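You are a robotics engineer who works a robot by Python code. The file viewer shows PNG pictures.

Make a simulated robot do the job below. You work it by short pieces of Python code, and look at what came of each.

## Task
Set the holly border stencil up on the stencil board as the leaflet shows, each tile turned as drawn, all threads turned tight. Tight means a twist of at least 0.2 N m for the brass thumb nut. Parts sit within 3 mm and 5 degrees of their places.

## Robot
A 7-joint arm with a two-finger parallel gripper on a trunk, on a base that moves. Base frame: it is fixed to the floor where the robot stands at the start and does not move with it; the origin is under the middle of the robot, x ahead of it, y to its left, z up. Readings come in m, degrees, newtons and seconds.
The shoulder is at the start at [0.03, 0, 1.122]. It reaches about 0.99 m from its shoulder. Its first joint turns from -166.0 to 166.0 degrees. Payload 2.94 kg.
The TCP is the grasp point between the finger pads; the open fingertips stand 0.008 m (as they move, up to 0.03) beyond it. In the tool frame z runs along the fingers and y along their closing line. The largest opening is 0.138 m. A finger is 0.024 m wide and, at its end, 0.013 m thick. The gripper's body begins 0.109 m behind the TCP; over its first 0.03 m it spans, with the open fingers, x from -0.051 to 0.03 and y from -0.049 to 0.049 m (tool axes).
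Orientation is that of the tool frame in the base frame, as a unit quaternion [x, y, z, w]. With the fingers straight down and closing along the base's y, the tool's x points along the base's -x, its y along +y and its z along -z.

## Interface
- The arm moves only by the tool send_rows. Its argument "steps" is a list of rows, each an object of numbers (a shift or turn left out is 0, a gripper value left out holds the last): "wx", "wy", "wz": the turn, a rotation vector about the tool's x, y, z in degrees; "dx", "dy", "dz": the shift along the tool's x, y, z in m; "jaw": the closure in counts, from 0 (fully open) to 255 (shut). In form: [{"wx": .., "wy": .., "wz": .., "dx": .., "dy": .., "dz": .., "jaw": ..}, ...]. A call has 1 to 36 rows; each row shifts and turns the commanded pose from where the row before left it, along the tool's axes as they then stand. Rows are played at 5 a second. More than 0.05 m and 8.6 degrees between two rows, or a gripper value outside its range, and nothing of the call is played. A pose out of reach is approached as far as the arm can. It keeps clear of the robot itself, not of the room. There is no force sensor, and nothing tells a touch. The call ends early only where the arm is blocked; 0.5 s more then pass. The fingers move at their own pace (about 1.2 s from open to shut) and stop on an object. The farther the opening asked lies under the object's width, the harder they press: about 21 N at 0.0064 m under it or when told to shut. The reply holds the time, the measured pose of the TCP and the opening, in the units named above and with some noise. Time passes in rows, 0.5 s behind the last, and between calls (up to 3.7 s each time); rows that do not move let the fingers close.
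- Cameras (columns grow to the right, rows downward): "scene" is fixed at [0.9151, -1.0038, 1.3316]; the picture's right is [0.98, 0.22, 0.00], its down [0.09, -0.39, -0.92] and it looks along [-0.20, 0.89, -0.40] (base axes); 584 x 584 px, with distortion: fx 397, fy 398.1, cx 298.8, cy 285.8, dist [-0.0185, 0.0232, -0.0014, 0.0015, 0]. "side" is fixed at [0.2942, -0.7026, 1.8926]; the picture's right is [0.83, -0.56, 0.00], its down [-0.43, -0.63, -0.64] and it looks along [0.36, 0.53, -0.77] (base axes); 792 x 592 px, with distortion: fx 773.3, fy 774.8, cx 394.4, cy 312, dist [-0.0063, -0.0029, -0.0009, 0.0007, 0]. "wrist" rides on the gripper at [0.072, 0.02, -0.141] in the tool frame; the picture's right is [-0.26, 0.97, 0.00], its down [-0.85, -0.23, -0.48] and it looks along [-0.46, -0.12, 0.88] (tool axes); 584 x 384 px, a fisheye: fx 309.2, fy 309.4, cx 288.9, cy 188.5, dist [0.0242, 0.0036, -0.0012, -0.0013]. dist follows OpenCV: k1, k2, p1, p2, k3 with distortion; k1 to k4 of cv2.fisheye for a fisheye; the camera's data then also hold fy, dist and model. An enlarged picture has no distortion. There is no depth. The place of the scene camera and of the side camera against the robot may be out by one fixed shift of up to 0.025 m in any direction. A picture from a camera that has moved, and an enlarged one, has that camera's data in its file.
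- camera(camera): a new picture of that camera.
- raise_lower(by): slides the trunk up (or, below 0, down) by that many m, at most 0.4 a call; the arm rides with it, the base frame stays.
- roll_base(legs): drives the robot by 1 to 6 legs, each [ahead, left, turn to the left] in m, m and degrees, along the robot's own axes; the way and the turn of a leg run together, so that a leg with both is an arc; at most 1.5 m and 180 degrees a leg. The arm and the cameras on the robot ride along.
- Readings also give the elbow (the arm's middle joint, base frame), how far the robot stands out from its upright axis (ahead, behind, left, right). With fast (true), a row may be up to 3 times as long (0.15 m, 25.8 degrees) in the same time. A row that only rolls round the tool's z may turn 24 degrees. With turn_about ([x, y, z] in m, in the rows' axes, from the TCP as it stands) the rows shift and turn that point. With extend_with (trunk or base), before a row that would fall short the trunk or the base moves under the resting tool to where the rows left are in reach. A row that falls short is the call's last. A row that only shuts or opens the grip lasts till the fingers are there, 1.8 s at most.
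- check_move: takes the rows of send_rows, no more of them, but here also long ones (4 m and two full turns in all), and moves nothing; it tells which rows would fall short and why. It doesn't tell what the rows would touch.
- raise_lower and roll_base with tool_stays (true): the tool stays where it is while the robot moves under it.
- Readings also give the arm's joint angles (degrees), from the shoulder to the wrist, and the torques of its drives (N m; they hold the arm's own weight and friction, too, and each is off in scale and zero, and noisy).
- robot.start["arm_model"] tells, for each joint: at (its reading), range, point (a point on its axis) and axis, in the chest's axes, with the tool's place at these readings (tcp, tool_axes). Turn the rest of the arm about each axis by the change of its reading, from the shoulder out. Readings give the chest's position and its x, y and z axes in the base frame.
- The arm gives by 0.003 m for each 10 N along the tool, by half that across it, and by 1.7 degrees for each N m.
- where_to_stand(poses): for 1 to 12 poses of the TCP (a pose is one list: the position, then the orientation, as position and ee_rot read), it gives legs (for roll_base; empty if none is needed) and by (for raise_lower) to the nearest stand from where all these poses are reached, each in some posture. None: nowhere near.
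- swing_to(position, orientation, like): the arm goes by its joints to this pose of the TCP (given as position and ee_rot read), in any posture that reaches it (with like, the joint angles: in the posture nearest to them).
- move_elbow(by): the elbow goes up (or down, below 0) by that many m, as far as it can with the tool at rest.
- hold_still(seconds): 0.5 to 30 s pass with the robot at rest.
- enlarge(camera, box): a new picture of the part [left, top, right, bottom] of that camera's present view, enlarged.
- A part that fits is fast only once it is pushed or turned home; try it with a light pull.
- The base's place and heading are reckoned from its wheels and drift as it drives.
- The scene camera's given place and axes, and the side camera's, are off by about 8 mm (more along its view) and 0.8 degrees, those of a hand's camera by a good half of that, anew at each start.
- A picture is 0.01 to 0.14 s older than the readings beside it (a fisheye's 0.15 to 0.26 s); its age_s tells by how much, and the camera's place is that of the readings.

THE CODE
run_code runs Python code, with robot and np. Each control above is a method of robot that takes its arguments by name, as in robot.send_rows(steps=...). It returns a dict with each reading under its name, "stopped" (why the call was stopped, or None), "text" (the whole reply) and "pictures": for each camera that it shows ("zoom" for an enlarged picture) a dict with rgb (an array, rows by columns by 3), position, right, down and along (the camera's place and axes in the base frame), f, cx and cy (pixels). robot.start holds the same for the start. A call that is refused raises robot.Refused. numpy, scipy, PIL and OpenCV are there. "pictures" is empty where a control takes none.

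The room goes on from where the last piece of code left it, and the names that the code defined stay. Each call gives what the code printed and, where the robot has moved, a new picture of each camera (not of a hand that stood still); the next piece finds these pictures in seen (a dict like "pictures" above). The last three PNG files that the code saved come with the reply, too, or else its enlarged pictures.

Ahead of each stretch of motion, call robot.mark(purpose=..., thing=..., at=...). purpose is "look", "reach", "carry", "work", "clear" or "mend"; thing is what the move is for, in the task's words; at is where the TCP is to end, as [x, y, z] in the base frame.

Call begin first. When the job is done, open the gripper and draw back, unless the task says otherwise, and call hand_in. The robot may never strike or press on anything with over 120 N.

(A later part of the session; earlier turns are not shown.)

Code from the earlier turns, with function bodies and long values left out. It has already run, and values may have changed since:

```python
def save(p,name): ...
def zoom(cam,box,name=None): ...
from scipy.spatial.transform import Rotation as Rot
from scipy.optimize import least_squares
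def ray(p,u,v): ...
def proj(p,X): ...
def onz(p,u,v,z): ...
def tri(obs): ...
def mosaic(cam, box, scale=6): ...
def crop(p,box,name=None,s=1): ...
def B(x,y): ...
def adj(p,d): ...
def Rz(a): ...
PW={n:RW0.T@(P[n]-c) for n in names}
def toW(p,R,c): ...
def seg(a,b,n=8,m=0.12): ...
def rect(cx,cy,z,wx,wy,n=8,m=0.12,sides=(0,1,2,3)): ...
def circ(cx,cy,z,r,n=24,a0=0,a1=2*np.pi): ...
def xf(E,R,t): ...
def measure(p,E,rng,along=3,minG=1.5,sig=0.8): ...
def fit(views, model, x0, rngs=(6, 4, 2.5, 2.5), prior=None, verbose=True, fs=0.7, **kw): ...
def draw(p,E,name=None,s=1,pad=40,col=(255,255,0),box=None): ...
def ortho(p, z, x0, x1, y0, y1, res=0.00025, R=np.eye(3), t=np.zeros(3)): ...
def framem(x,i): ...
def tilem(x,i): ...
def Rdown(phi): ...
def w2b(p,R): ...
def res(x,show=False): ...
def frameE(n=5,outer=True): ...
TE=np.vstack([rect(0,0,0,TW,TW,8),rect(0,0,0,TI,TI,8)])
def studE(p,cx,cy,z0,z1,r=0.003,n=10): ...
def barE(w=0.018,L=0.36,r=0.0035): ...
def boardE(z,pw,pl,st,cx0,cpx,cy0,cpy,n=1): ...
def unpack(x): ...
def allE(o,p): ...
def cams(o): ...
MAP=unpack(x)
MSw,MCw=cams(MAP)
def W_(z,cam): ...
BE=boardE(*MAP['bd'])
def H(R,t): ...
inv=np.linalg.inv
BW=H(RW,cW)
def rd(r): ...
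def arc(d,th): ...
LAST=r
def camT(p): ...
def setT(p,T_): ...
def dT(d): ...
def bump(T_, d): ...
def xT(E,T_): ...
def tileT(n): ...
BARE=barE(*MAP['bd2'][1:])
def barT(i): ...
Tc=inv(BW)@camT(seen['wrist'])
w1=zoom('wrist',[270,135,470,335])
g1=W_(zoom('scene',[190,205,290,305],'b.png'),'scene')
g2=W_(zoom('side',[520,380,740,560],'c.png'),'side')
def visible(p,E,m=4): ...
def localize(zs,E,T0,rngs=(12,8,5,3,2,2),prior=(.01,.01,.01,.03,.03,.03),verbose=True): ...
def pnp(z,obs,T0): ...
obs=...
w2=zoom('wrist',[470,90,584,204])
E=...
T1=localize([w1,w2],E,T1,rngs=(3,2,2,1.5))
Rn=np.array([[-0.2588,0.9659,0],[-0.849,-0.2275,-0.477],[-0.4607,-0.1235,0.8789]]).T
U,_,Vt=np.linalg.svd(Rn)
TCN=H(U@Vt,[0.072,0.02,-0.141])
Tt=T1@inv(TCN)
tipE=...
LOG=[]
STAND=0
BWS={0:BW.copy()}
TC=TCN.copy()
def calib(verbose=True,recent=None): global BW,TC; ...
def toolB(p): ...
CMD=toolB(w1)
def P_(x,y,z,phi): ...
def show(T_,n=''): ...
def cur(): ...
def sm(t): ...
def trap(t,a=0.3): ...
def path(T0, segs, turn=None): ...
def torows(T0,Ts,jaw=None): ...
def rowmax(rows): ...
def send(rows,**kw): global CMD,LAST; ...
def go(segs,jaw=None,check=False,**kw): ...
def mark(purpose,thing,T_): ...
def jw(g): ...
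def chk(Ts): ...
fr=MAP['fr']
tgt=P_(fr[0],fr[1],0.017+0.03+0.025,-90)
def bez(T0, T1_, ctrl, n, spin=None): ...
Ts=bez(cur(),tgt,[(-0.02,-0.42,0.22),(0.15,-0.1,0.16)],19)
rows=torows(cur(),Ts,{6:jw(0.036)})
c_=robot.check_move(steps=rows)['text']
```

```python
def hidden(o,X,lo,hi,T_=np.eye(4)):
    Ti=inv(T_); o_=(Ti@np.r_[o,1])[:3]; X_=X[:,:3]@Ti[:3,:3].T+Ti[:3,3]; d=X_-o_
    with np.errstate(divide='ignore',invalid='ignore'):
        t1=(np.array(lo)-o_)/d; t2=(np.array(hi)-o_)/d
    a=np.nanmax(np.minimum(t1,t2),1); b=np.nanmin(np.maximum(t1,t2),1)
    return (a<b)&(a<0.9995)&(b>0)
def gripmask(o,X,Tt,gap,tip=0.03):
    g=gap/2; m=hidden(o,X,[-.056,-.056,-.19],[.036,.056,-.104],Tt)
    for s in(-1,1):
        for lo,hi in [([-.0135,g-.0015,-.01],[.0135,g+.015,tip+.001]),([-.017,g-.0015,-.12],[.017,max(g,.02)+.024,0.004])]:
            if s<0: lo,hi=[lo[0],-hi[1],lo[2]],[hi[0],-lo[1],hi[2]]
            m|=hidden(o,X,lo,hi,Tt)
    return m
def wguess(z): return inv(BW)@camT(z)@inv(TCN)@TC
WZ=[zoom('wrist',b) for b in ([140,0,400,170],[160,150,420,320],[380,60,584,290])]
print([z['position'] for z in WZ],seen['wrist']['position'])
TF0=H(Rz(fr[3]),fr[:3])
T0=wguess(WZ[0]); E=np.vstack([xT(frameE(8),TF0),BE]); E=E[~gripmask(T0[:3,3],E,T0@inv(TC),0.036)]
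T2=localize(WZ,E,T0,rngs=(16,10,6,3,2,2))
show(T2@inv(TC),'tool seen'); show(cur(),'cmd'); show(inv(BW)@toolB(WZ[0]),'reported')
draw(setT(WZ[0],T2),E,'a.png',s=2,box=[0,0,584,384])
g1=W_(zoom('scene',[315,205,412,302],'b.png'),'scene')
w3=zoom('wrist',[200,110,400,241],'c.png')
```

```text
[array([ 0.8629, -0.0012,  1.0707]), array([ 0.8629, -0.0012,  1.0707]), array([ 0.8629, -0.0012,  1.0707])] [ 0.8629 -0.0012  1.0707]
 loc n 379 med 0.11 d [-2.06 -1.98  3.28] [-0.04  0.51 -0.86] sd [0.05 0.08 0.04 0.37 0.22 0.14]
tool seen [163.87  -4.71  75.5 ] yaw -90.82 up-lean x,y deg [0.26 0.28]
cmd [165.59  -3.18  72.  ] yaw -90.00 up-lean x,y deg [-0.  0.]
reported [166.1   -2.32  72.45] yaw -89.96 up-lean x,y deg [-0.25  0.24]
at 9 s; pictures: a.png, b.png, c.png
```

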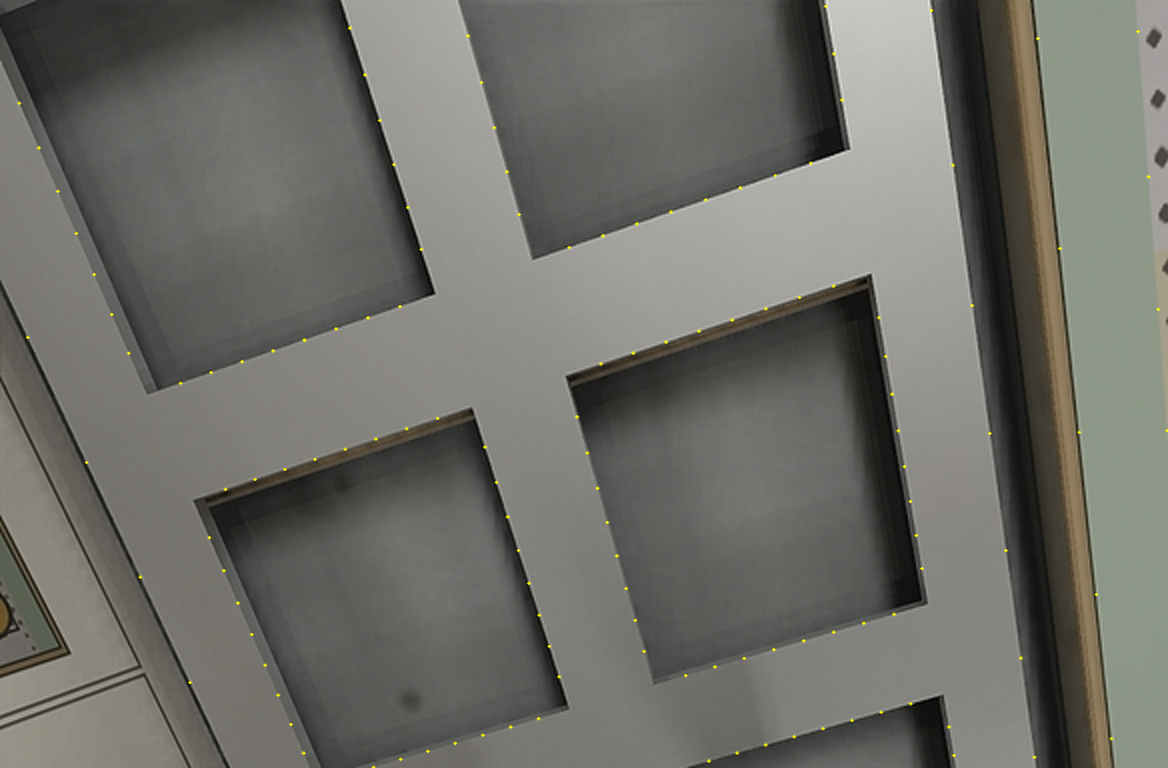

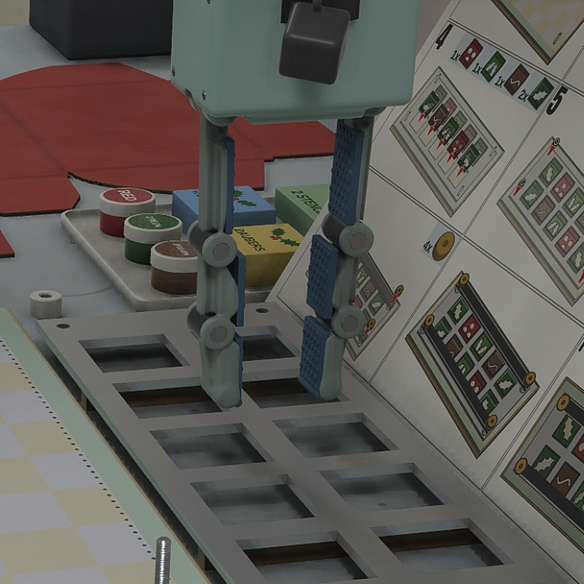

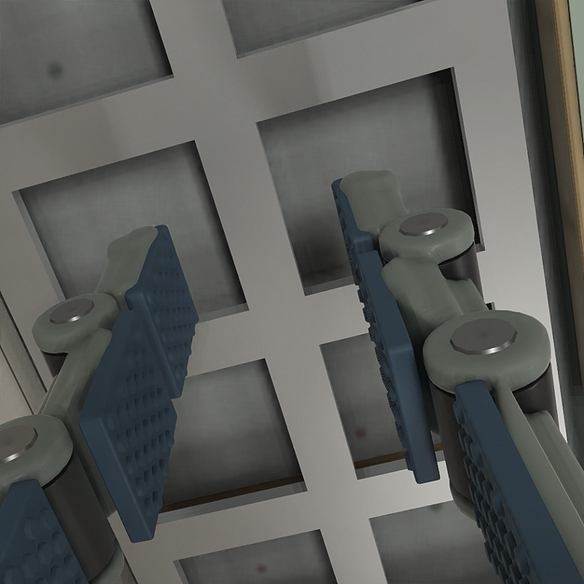

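```python
w4=zoom('wrist',[235,115,365,200]); crop(w4,[0,0,584,384],'a.png',2)
g2=W_(zoom('scene',[340,245,388,293]),'scene'); crop(g2,[0,0,584,584],'b.png',2)
print(w4['f'],g2['f'])
```

```text
1343.4 4820.3
at 9 s; pictures: a.png, b.png
```

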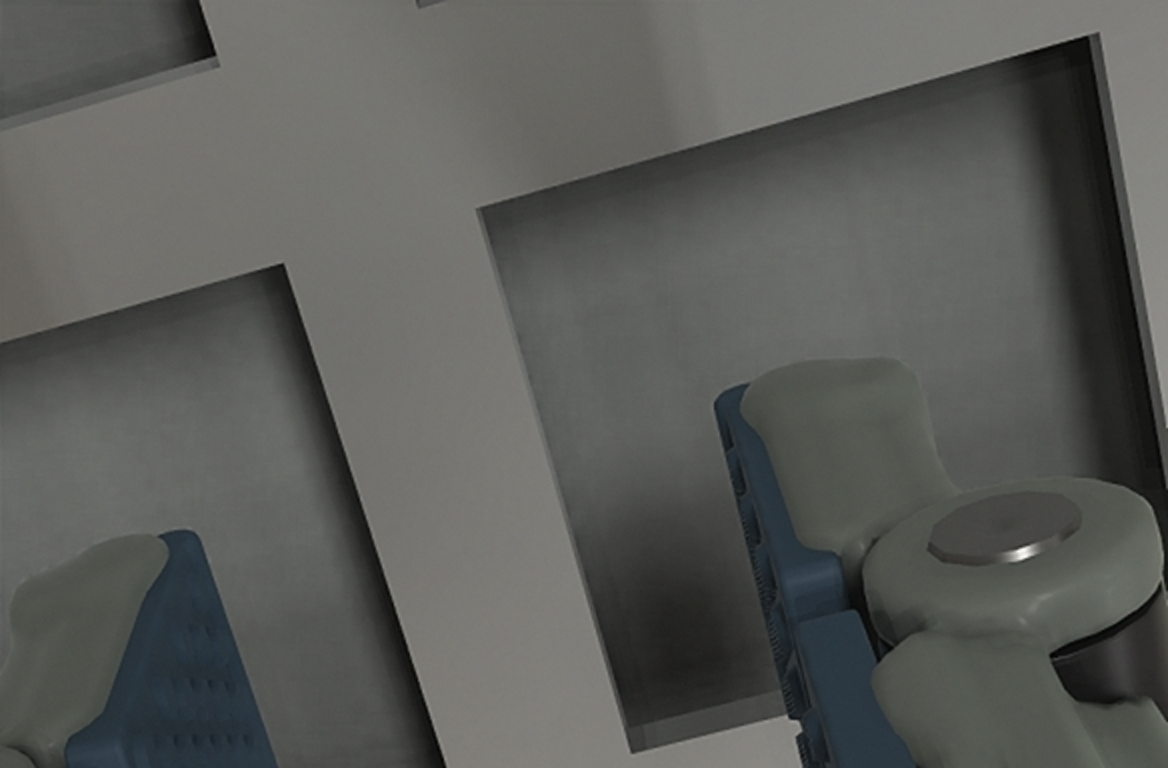

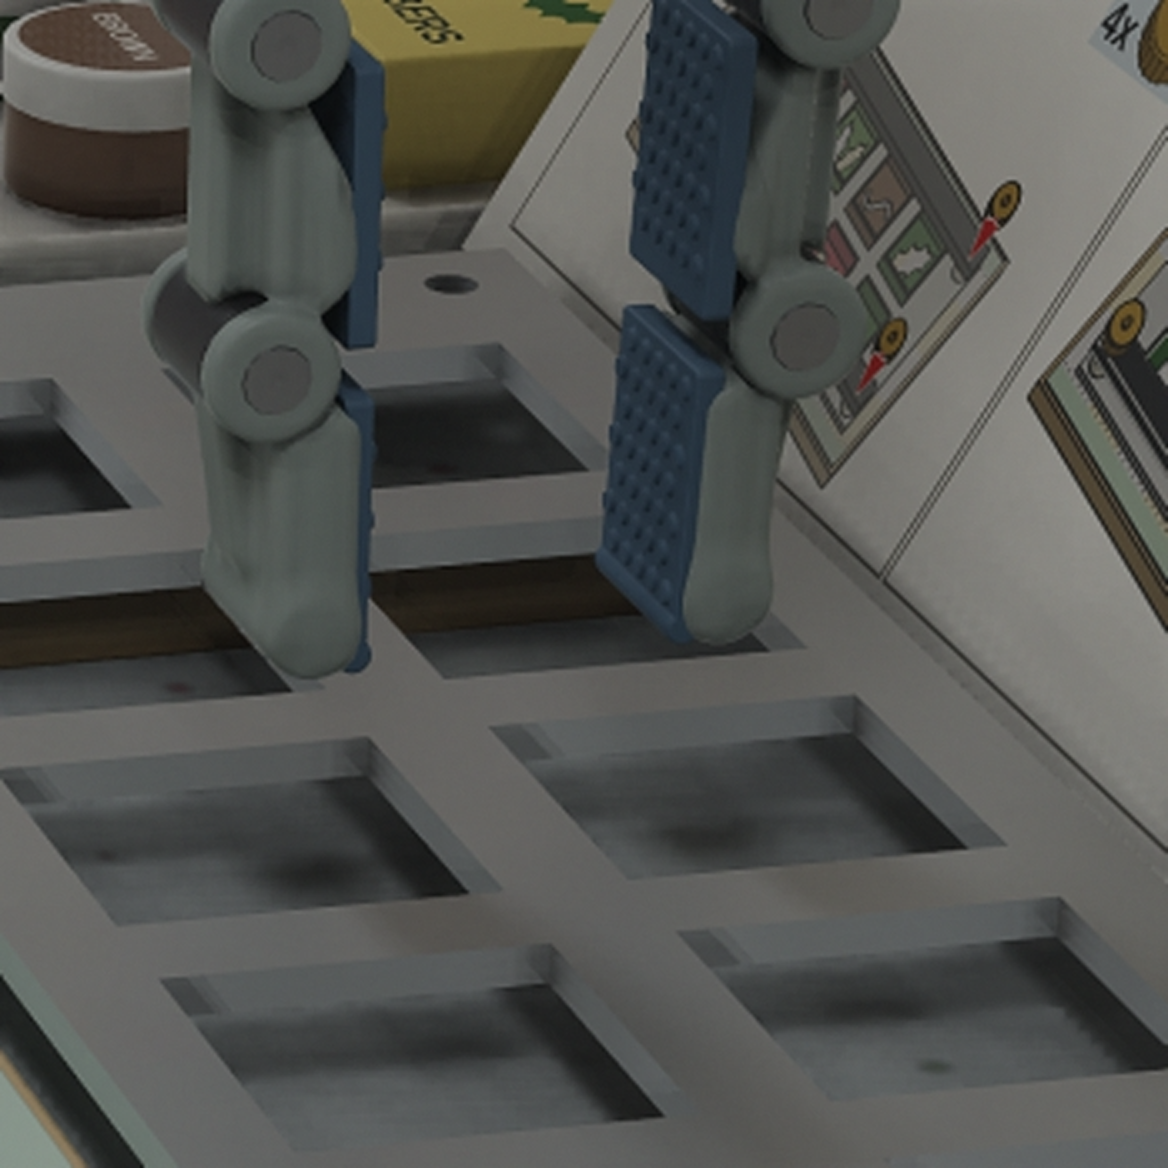

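```python
a3,a4=setT(w3,T2),setT(w4,T2)
h=lambda u,v:((u+.5)/2-.5,(v+.5)/2-.5)
Tt=T2@inv(TC); Q={}
for n,o1,o2 in [('pinF',(a4,*h(1005,527)),(g2,*h(277,380))),('pinB',(a3,71,311),(g2,*h(806,337))),('pinF2',(a3,483,334),(g2,*h(286,46))),('padB',(a4,*h(196,531)),(g2,*h(678,642))),('padB2',(a3,197,318),(g2,*h(596,562))),('padF',(a4,*h(713,398)),(g2,*h(368,668)))]:
    X,e=tri([o1,o2]); Q[n]=X; print(n,(X*1000).round(2),e,'tool',((inv(Tt)@np.r_[X,1])[:3]*1000).round(2))
# frame thickness
print(onz(MCw,632,452,0.0169),onz(MCw,633,462,0.0169), proj(MCw,[[fr[0]-.068,fr[1]-.182,z] for z in(0.0169,0.0129,0.0119,0.0109)]))
E=np.vstack([xT(seg([-.068,-.182,-t],[.068,-.182,-t],12,0),TF0) for t in(0,.005)]); draw(MCw,E,'a.png',s=4)
```

```text
pinF [130.33 -16.89  78.42] [0.0001, 0.0001] tool [12.67 33.37 -2.71]
pinB [194.13 -17.86  79.05] [0.0008, 0.0008] tool [ 12.74 -30.43  -3.62]
pinF2 [129.37 -16.3  118.  ] [0.0001, 0.0001] tool [ 12.29  34.52 -42.29]
padB [181.07 -16.46  41.82] [0.0001, 0.0001] tool [ 11.33 -17.51  33.65]
padB2 [180.69   7.03  42.59] [0.0007, 0.0007] tool [-12.14 -16.8   32.77]
padF [144.01 -15.7   41.46] [0.0003, 0.0003] tool [11.11 19.55 34.18]
[ 0.0962 -0.1881  0.0169] [ 0.0937 -0.1962  0.0169] [[632.6608 448.3626]
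 [632.042  457.1361]
 [631.8876 459.3247]
 [631.7334 461.5115]]
at 9 s; pictures: a.png
```

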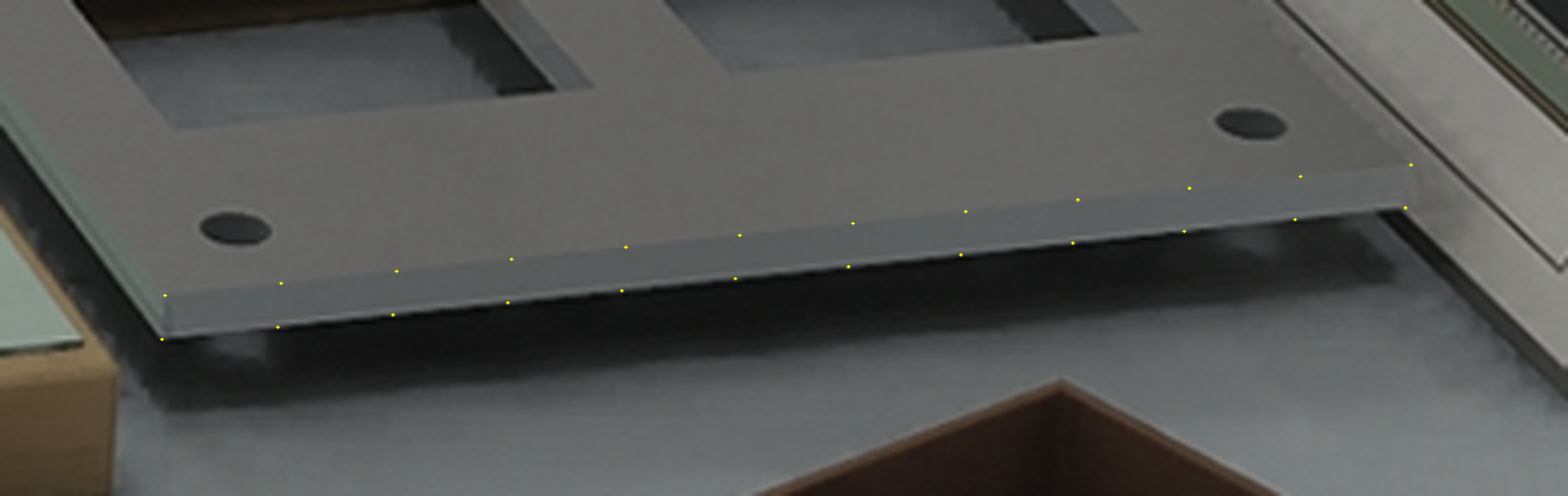

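```python
TC=H(np.eye(3),[0.0004,-0.0012,0])@TCN   # my tool frame: centred between the pads
TIP=0.0337
# commanded pose, redone from an exactly upright start
C0=toolB(w1); C0n=H(Rdown(np.degrees(np.arctan2(C0[1,0],C0[0,0]))),C0[:3,3]); CMD=C0n@inv(C0)@CMD
BW=H(Rz(np.arctan2(BW[1,0],BW[0,0])),BW[:3,3])
def cmdW(): return inv(BW)@CMD
def diff(A,B_): return np.r_[A[:3,3]-B_[:3,3],Rot.from_matrix(A[:3,:3]@B_[:3,:3].T).as_rotvec()]
DATA=[(inv(BW)@C0n,T1.copy(),[35.1,-8.0,-18.9,119.3,-2.8,68.3,-52.7],0)]
def anchor(Tcam,tilt=False):
    global ERR
    e=diff(Tcam@inv(TC),cmdW()); DATA.append((cmdW(),Tcam.copy(),LAST['joint angles'],STAND))
    print(' seen-cmd mm',(e[:3]*1000).round(2),'deg',np.degrees(e[3:]).round(2))
    if not tilt: e[3:5]=0
    ERR=e
def cur(): return bump(cmdW(),ERR)
def play(Ts,jaw=None,hold=0,err=None,check=True,**kw):
    # Ts: wanted true poses; err: expected error at the end (blended in)
    global ERR
    e1=ERR if err is None else err; n=len(Ts)
    Cs=[bump(T_,-(ERR+(e1-ERR)*sm((i+1)/n))) for i,T_ in enumerate(Ts)]
    rows=torows(cmdW(),Cs+[Cs[-1]]*hold,jaw); m=rowmax(rows); assert m[0]<0.05 and m[1]<8.6,m
    if check:
        c_=robot.check_move(steps=rows)['text']
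        if not c_.startswith('every'): raise RuntimeError(c_)
    r=send(rows,**kw); ERR=e1; return r
def go(segs,jaw=None,**kw): return play(path(cur(),segs),jaw,**kw)
def wguess(z=None): return cur()@TC
print('first',diff(T1@inv(TC),DATA[0][0]))
anchor(T2); show(cur()); show(cmdW())
tgt=P_(fr[0],fr[1],0.0108+TIP,-90+np.degrees(fr[3]))
mark('reach','stencil frame',tgt)
Ts=path(cur(),[(P_(fr[0],fr[1],cur()[2,3]-0.012,-90),3,0),(tgt,4,2)])
r=play(Ts)
def look(E,gap,boxes=([140,0,400,170],[160,150,420,320],[380,60,584,290]),rngs=(12,8,5,3,2,2),T0=None):
    global WZ
    WZ=[zoom('wrist',b) for b in boxes]; T0=wguess() if T0 is None else T0
    E=E[~gripmask(T0[:3,3],E,T0@inv(TC),gap,TIP)]
    Tc=localize(WZ,E,T0,rngs=rngs); show(Tc@inv(TC),'tool seen'); return Tc
T3=look(np.vstack([xT(frameE(8),TF0),BE]),0.036); anchor(T3)
```

```text
first [ 0.0001  0.0007 -0.     -0.0037  0.0047 -0.0005]
 seen-cmd mm [-2.83 -1.31  2.83] deg [-0.38  0.19 -0.84]
 [163.16  -4.58  75.44] yaw -90.84 up-lean x,y deg [-0.13  0.02]
 [166.    -3.28  72.61] yaw -90.00 up-lean x,y deg [-0.13  0.02]
t 9.8 rows 5 stopped None gap 0.0361 read-cmd mm [-1.9  1.7 -0.6] q [-10.1, 46.2, 14.7, 81.2, -13.3, 54.1, -62.5] tq [-0.03, -21.9, 1.26, -7.78, -0.02, -0.16, -0.01] trunk [-0.343, 0.111]
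 loc n 317 med 0.11 d [ 0.61  4.46 -0.84] [-0.34 -0.47  0.65] sd [0.06 0.08 0.04 0.47 0.29 0.15]
tool seen [166.54   0.66  43.39] yaw -89.34 up-lean x,y deg [-0.47  0.34]
 seen-cmd mm [-1.89  2.54  1.72] deg [-0.33 -0.47 -0.19]
at 10 s; pictures: scene, wrist, side, 083_zoom.png, 084_zoom.png, 085_zoom.png
```

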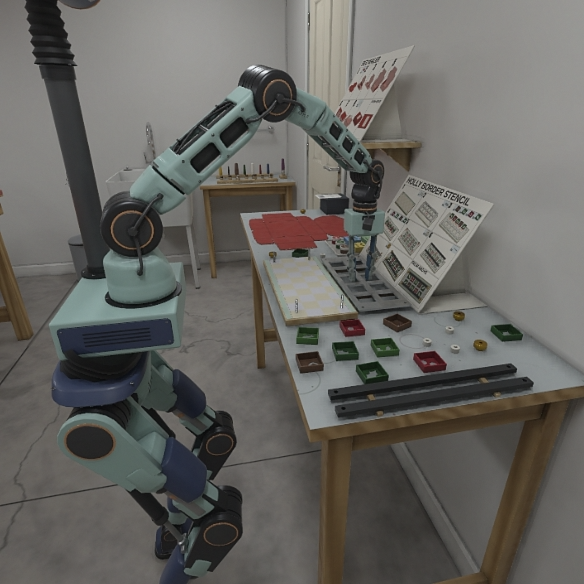

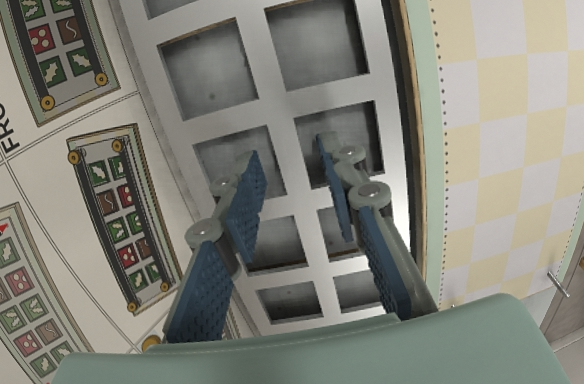

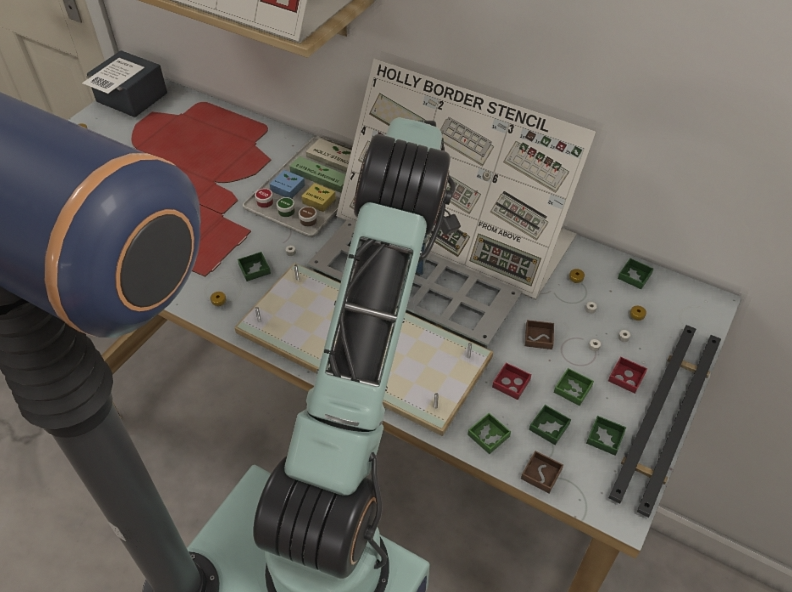

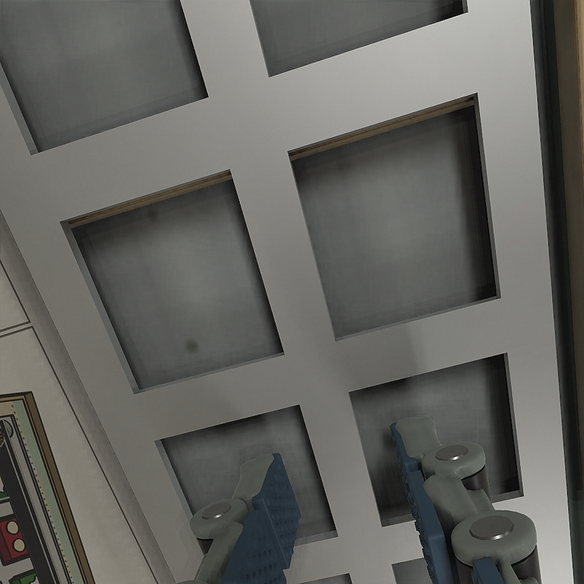

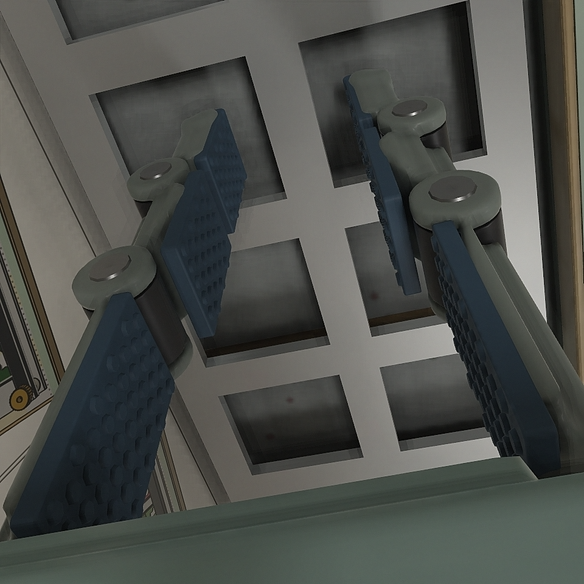

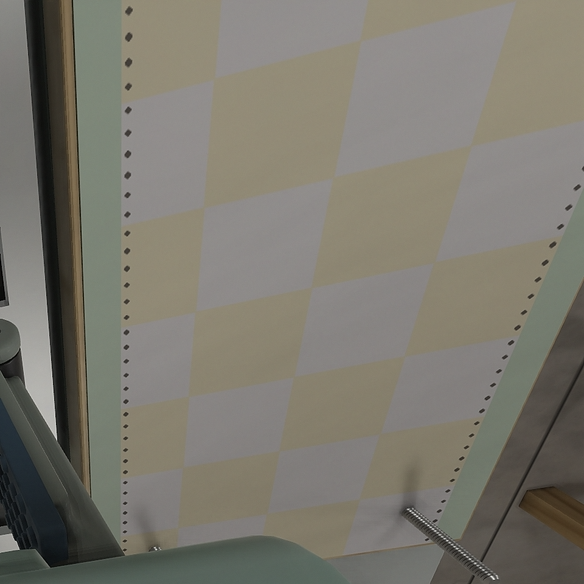

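```python
T3b=look(np.vstack([xT(frameE(8),TF0),BE]),0.036,T0=T3); print([z['age_s'] for z in WZ])
print(LAST['text'])
g2=W_(zoom('scene',[340,245,388,293]),'scene'); 
pins=np.array([np.r_[inv(T2)@np.r_[Q[n],1]] for n in Q])
draw(g2,(pins@T3b.T)[:,:3],'a.png',s=2,box=[0,0,584,584])
show(inv(BW)@toolB(WZ[0]),'reported cam'); show(inv(BW)@rd(LAST),'read'); show(cmdW(),'cmd')
```

```text
loc n 322 med 0.11 d [0.   0.01 0.  ] [-0.  0. -0.] sd [0.05 0.08 0.04 0.47 0.29 0.14]
tool seen [166.54   0.66  43.39] yaw -89.34 up-lean x,y deg [-0.47  0.34]
[0.212, 0.212, 0.212]
time: 9.8
position: [0.8492, 0.0741, 0.8981]
ee_rot: [0.853, -0.521, 0.002, -0.001]
finger_gap: 0.0361
joint angles: [-10.1, 46.2, 14.7, 81.2, -13.3, 54.1, -62.5]
joint torques: [-0.03, -21.9, 1.26, -7.78, -0.02, -0.16, -0.01]
elbow: [0.6671, -0.1702, 1.3473]
joints allow a turn about the tool's z of: [280.0, -130.0]
trunk travel left (down, up): [-0.343, 0.111]
robot x, y, heading: [0.4173, -0.3557, 26.8]
stands out: [0.63, 0.283, 0.283, 0.283]
chest position: [0.4182, -0.3584, 1.1233]
chest axes: [[0.8945, 0.447, -0.0001], [-0.447, 0.8945, 0.0], [0.0, 0.0, 1.0]]
reported cam [168.67  -0.16  42.19] yaw -89.28 up-lean x,y deg [-0.27  0.13]
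read [166.57  -0.17  41.07] yaw -89.10 up-lean x,y deg [-0.22  0.13]
cmd [168.42  -1.88  41.67] yaw -89.14 up-lean x,y deg [-0. -0.]
at 10 s; pictures: a.png
```

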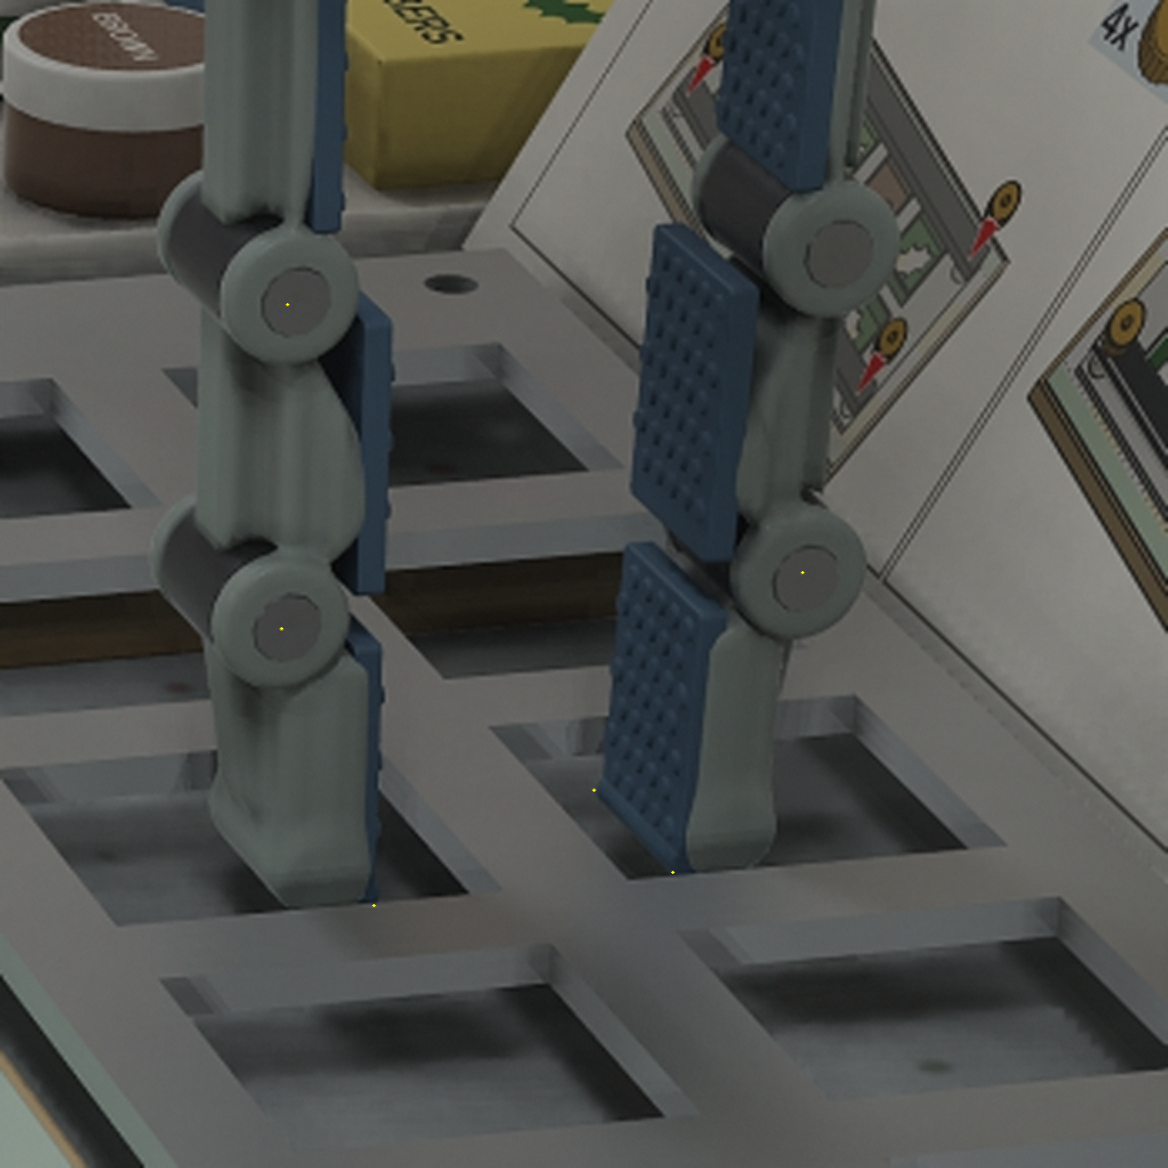

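```python
LAST=robot.hold_still(seconds=0.5); print(LAST['text'])
T3=look(np.vstack([xT(frameE(8),TF0),BE]),0.036,T0=T3)
show(inv(BW)@toolB(WZ[0]),'reported cam'); show(inv(BW)@rd(LAST),'read'); show(cmdW(),'cmd')
g2=W_(zoom('scene',[340,245,388,293]),'scene'); crop(g2,[0,0,584,584],'b.png',2)
w3=zoom('wrist',[180,110,400,260]); crop(w3,[0,0,584,584],'a.png',2); print(w3['rgb'].shape)
```

```text
time: 10.3
position: [0.8491, 0.074, 0.8983]
ee_rot: [0.853, -0.521, 0.002, -0.001]
finger_gap: 0.0361
joint angles: [-10.1, 46.2, 14.7, 81.2, -13.3, 54.1, -62.5]
joint torques: [0.58, -22.26, 1.59, -8.02, 0.01, -0.04, -0.05]
elbow: [0.6671, -0.1702, 1.3473]
trunk travel left (down, up): [-0.343, 0.111]
robot x, y, heading: [0.4173, -0.3557, 26.8]
stands out: [0.629, 0.283, 0.283, 0.283]
chest position: [0.4182, -0.3584, 1.1233]
chest axes: [[0.8945, 0.447, 0.0], [-0.447, 0.8945, 0.0], [0.0, 0.0, 1.0]]
 loc n 320 med 0.1 d [-0.09 -0.   -1.81] [-0.   -0.05  0.  ] sd [0.05 0.08 0.04 0.47 0.28 0.15]
tool seen [166.56   0.65  41.6 ] yaw -89.34 up-lean x,y deg [-0.52  0.34]
reported cam [168.46  -0.26  42.4 ] yaw -89.28 up-lean x,y deg [-0.29  0.13]
read [166.43  -0.21  41.27] yaw -89.10 up-lean x,y deg [-0.22  0.13]
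cmd [168.42  -1.88  41.67] yaw -89.14 up-lean x,y deg [-0. -0.]
(584, 584, 3)
at 10 s; pictures: scene, wrist, side, b.png, a.png
```

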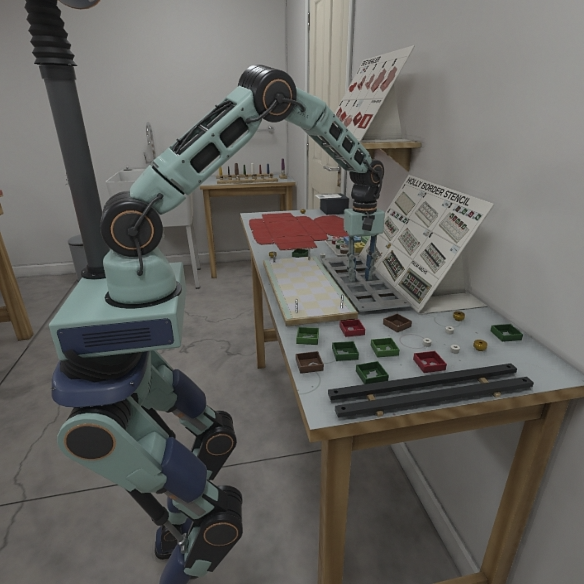

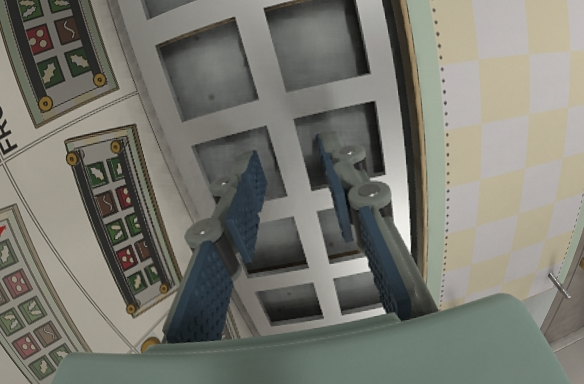

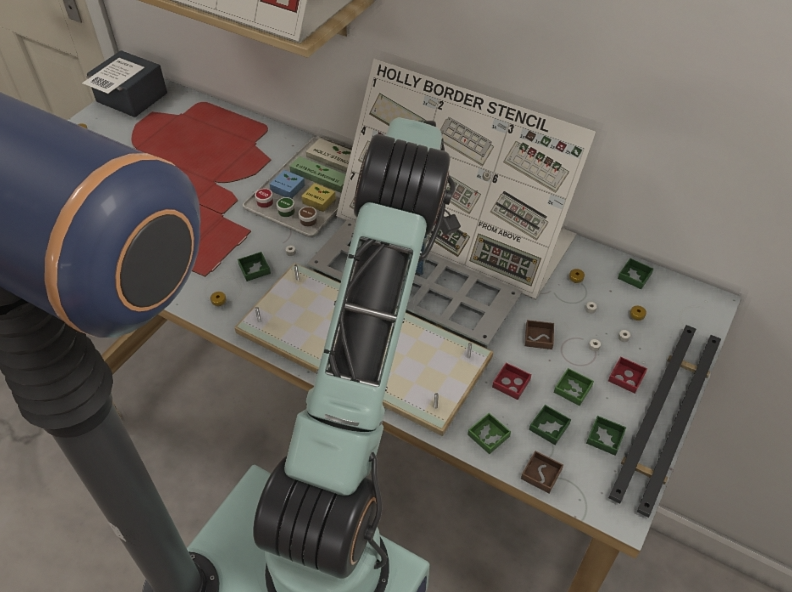

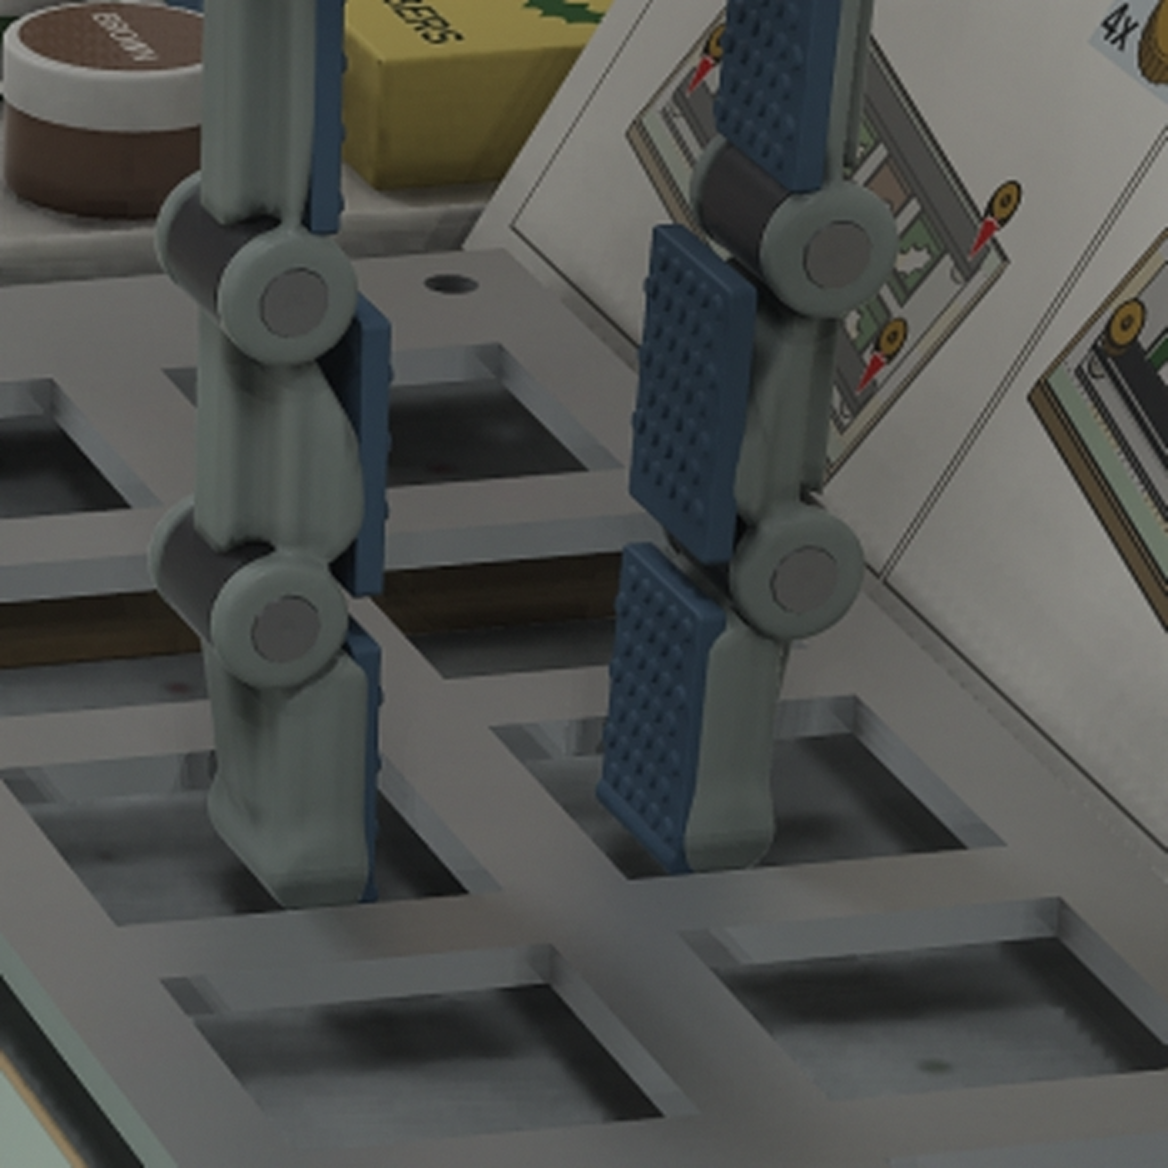

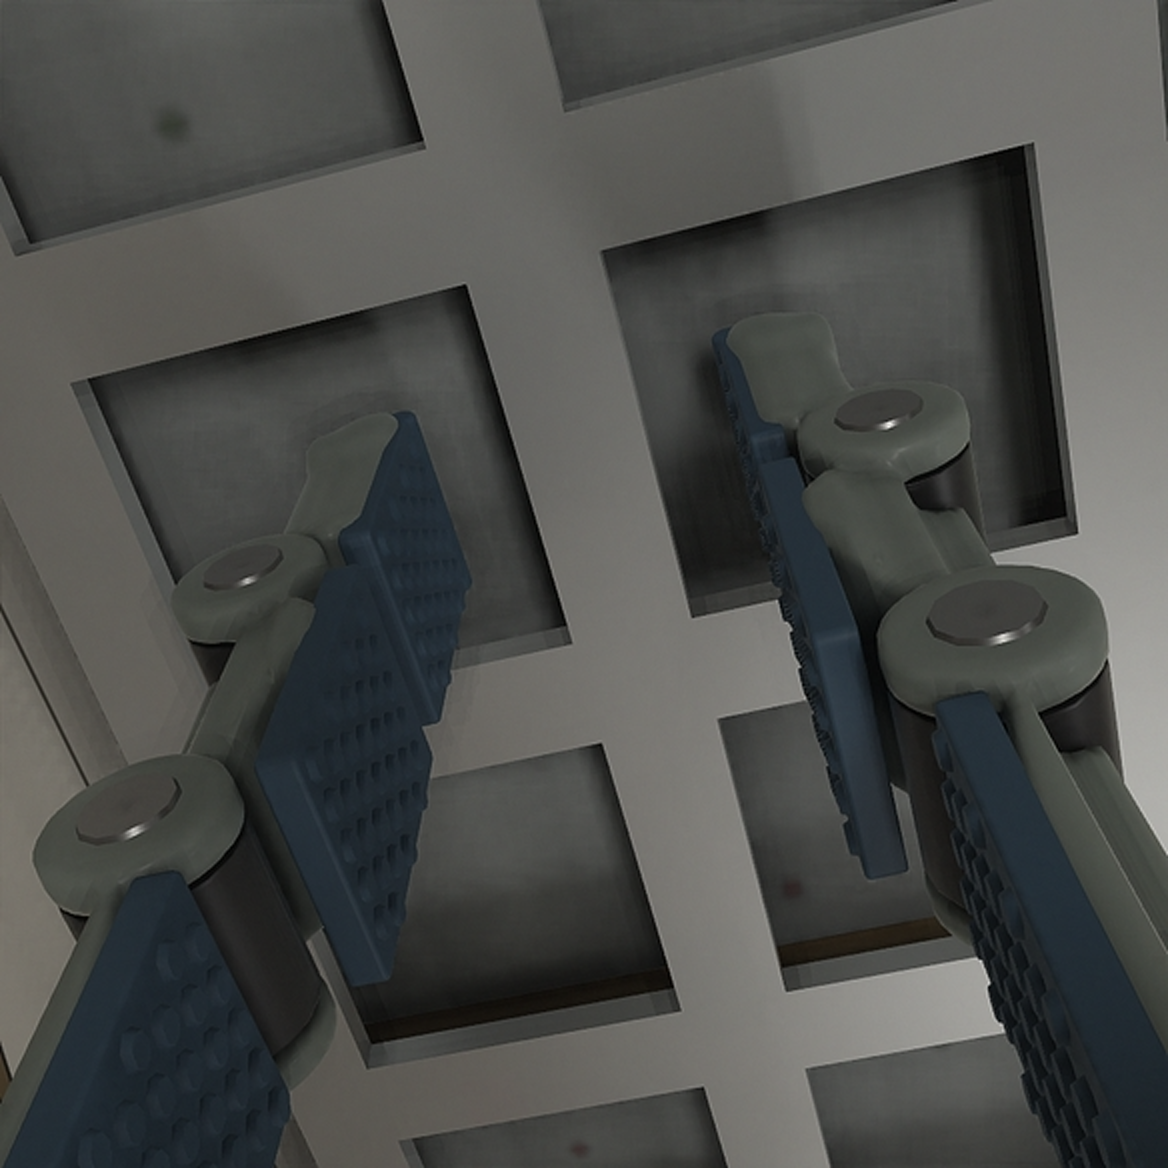

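```python
a3=setT(w3,T3); TC=TCN.copy(); Tt=T3@inv(TC); Q={}
for n,o1,o2 in [('pinF',(878,410),(285,629)),('pinB',(242,566),(804,579)),('pinF2',(988,611),(294,302)),('pinB2',(128,808),(837,254)),('padB',(412,411),(678,874)),('padB2',(472,585),(595,794)),('padF',(712,335),(376,902))]:
    X,e=tri([(a3,*h(*o1)),(g2,*h(*o2))]); Q[n]=X; print(n,(X*1000).round(2),e,'tool',((inv(Tt)@np.r_[X,1])[:3]*1000).round(2))
```

```text
pinF [134.3  -13.34  46.23] [0.0001, 0.0001] tool [13.24 33.58 -4.84]
pinB [197.9  -12.61  46.74] [0.0001, 0.0001] tool [ 13.25 -30.02  -4.78]
pinF2 [133.01 -13.39  86.36] [0.0, 0.0] tool [ 13.52  34.51 -44.97]
pinB2 [198.74 -12.34  86.68] [0.0001, 0.0001] tool [ 13.23 -31.23 -44.71]
padB [185.07 -11.58  10.02] [0.0003, 0.0003] tool [ 11.86 -16.88  31.82]
padB2 [184.29  12.72  10.14] [0.0, 0.0] tool [-12.45 -16.39  31.55]
padF [148.04 -11.9   10.01] [0.0001, 0.0001] tool [11.75 20.15 31.49]
at 10 s; pictures: none, as the robot has not moved
```

```python
TIP=0.030
Rt=Rot.from_rotvec(np.radians([-0.15,-0.33,0])).as_matrix()@Rdown(-89.2)
Tt=H(Rt,np.array([0.16655,0.00055,0.0099])-TIP*Rt[:,2]); TC=inv(Tt)@T3; show(Tt); print(TC)
def tipz(g): return TIP-(0.070-np.sqrt(0.070**2-((g-0.036)/2)**2))
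DATA[:]=DATA[:1]
anchor(T3,tilt=True)
tgt=P_(fr[0],fr[1],0.0108+TIP,-90+np.degrees(fr[3]))
mark('reach','stencil frame',tgt)
Ts=path(cur(),[(tgt,2,0)])
r=play(Ts,jaw={2:255},hold=5)
T4=look(BE,0.015,boxes=([380,0,584,200],[380,150,584,300]),rngs=(6,4,3,2,2))
def fitpart(views,Es,T0,rngs=(8,5,3,2,2),prior=(.005,.005,.005,.03,.03,.03),verbose=True,masks=None):
    # Es: edges in the part's frame, one set or one per view
    if not isinstance(Es,list): Es=[Es]*len(views)
    Es=[e[visible(p,xT(e,T0))&(True if masks is None else ~masks(p,xT(e,T0)))] for p,e in zip(views,Es)]
    keep=[i for i,e in enumerate(Es) if len(e)]; views=[views[i] for i in keep]; Es=[Es[i] for i in keep]
    x=np.zeros(6)
    for rng in rngs:
        ms=[measure(p,xT(e,bump(T0,x)),rng,sig=max(0.8,rng/8)) for p,e in zip(views,Es)]
        def f(x):
            T_=bump(T0,x)
            return np.concatenate([((proj(p,xT(e,T_)[:,:3])-q)*n).sum(1)[ok] for p,e,(q,n,ok) in zip(views,Es,ms)]+[x/np.array(prior)])
        s=least_squares(f,x,loss='cauchy',f_scale=max(0.6,rng/4),x_scale=1e-3); x=s.x
    if verbose: print(' part n',[int(m[2].sum()) for m in ms],'med',np.median(np.abs(s.fun)).round(2),'in',np.mean(np.abs(s.fun)<1).round(2),'d',(x[:3]*1000).round(2),np.degrees(x[3:]).round(2),'sd',(0.4*np.sqrt(np.diag(np.linalg.inv(s.jac.T@s.jac)))*1000).round(2))
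    return bump(T0,x)
anchor(T4,tilt=True)
WF=[setT(zoom('wrist',b),T4) for b in([140,0,400,170],[160,150,420,320])]
gm=lambda p,E: gripmask(p['position'],E,cur(),LAST['finger_gap'],TIP)
TF=fitpart(WF,frameE(8),TF0,masks=gm); show(TF,'frame'); show(TF0,'before')
```

```text
[166.38   0.63  39.9 ] yaw -89.20 up-lean x,y deg [-0.33  0.15]
[[-0.2611 -0.85   -0.4575  0.0719]
 [ 0.9653 -0.228  -0.1274  0.0192]
 [ 0.004  -0.4749  0.88   -0.1429]
 [ 0.      0.      0.      1.    ]]
 seen-cmd mm [-2.04  2.51 -1.77] deg [-0.15 -0.33 -0.06]
t 12.5 rows 7 stopped None gap 0.0153 read-cmd mm [-1.9  1.3 -1. ] q [-9.5, 46.3, 14.8, 80.8, -12.8, 55.0, -62.7] tq [0.23, -21.92, 1.62, -8.21, 0.05, -0.15, -0.04] trunk [-0.343, 0.111]
 loc n 160 med 0.29 d [1.31 0.13 0.78] [-0.03  0.43  0.21] sd [0.11 0.23 0.3  0.75 1.06 0.55]
tool seen [165.56  -3.05  41.41] yaw -89.77 up-lean x,y deg [0.43 0.03]
 seen-cmd mm [-2.07  2.64 -1.17] deg [-0.18  0.1   0.16]
 part n [128, 43] med 0.07 in 1.0 d [-0.54  0.16  0.04] [-0.09 -0.04  0.07] sd [0.02 0.01 0.07 1.27 1.03 0.25]
frame [165.04  -3.02  16.94] yaw 0.09 up-lean x,y deg [-0.04  0.09]
before [165.59  -3.18  16.9 ] yaw 0.01 up-lean x,y deg [0. 0.]
at 13 s; pictures: scene, wrist, side, 101_zoom.png, 102_zoom.png, 103_zoom.png
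```

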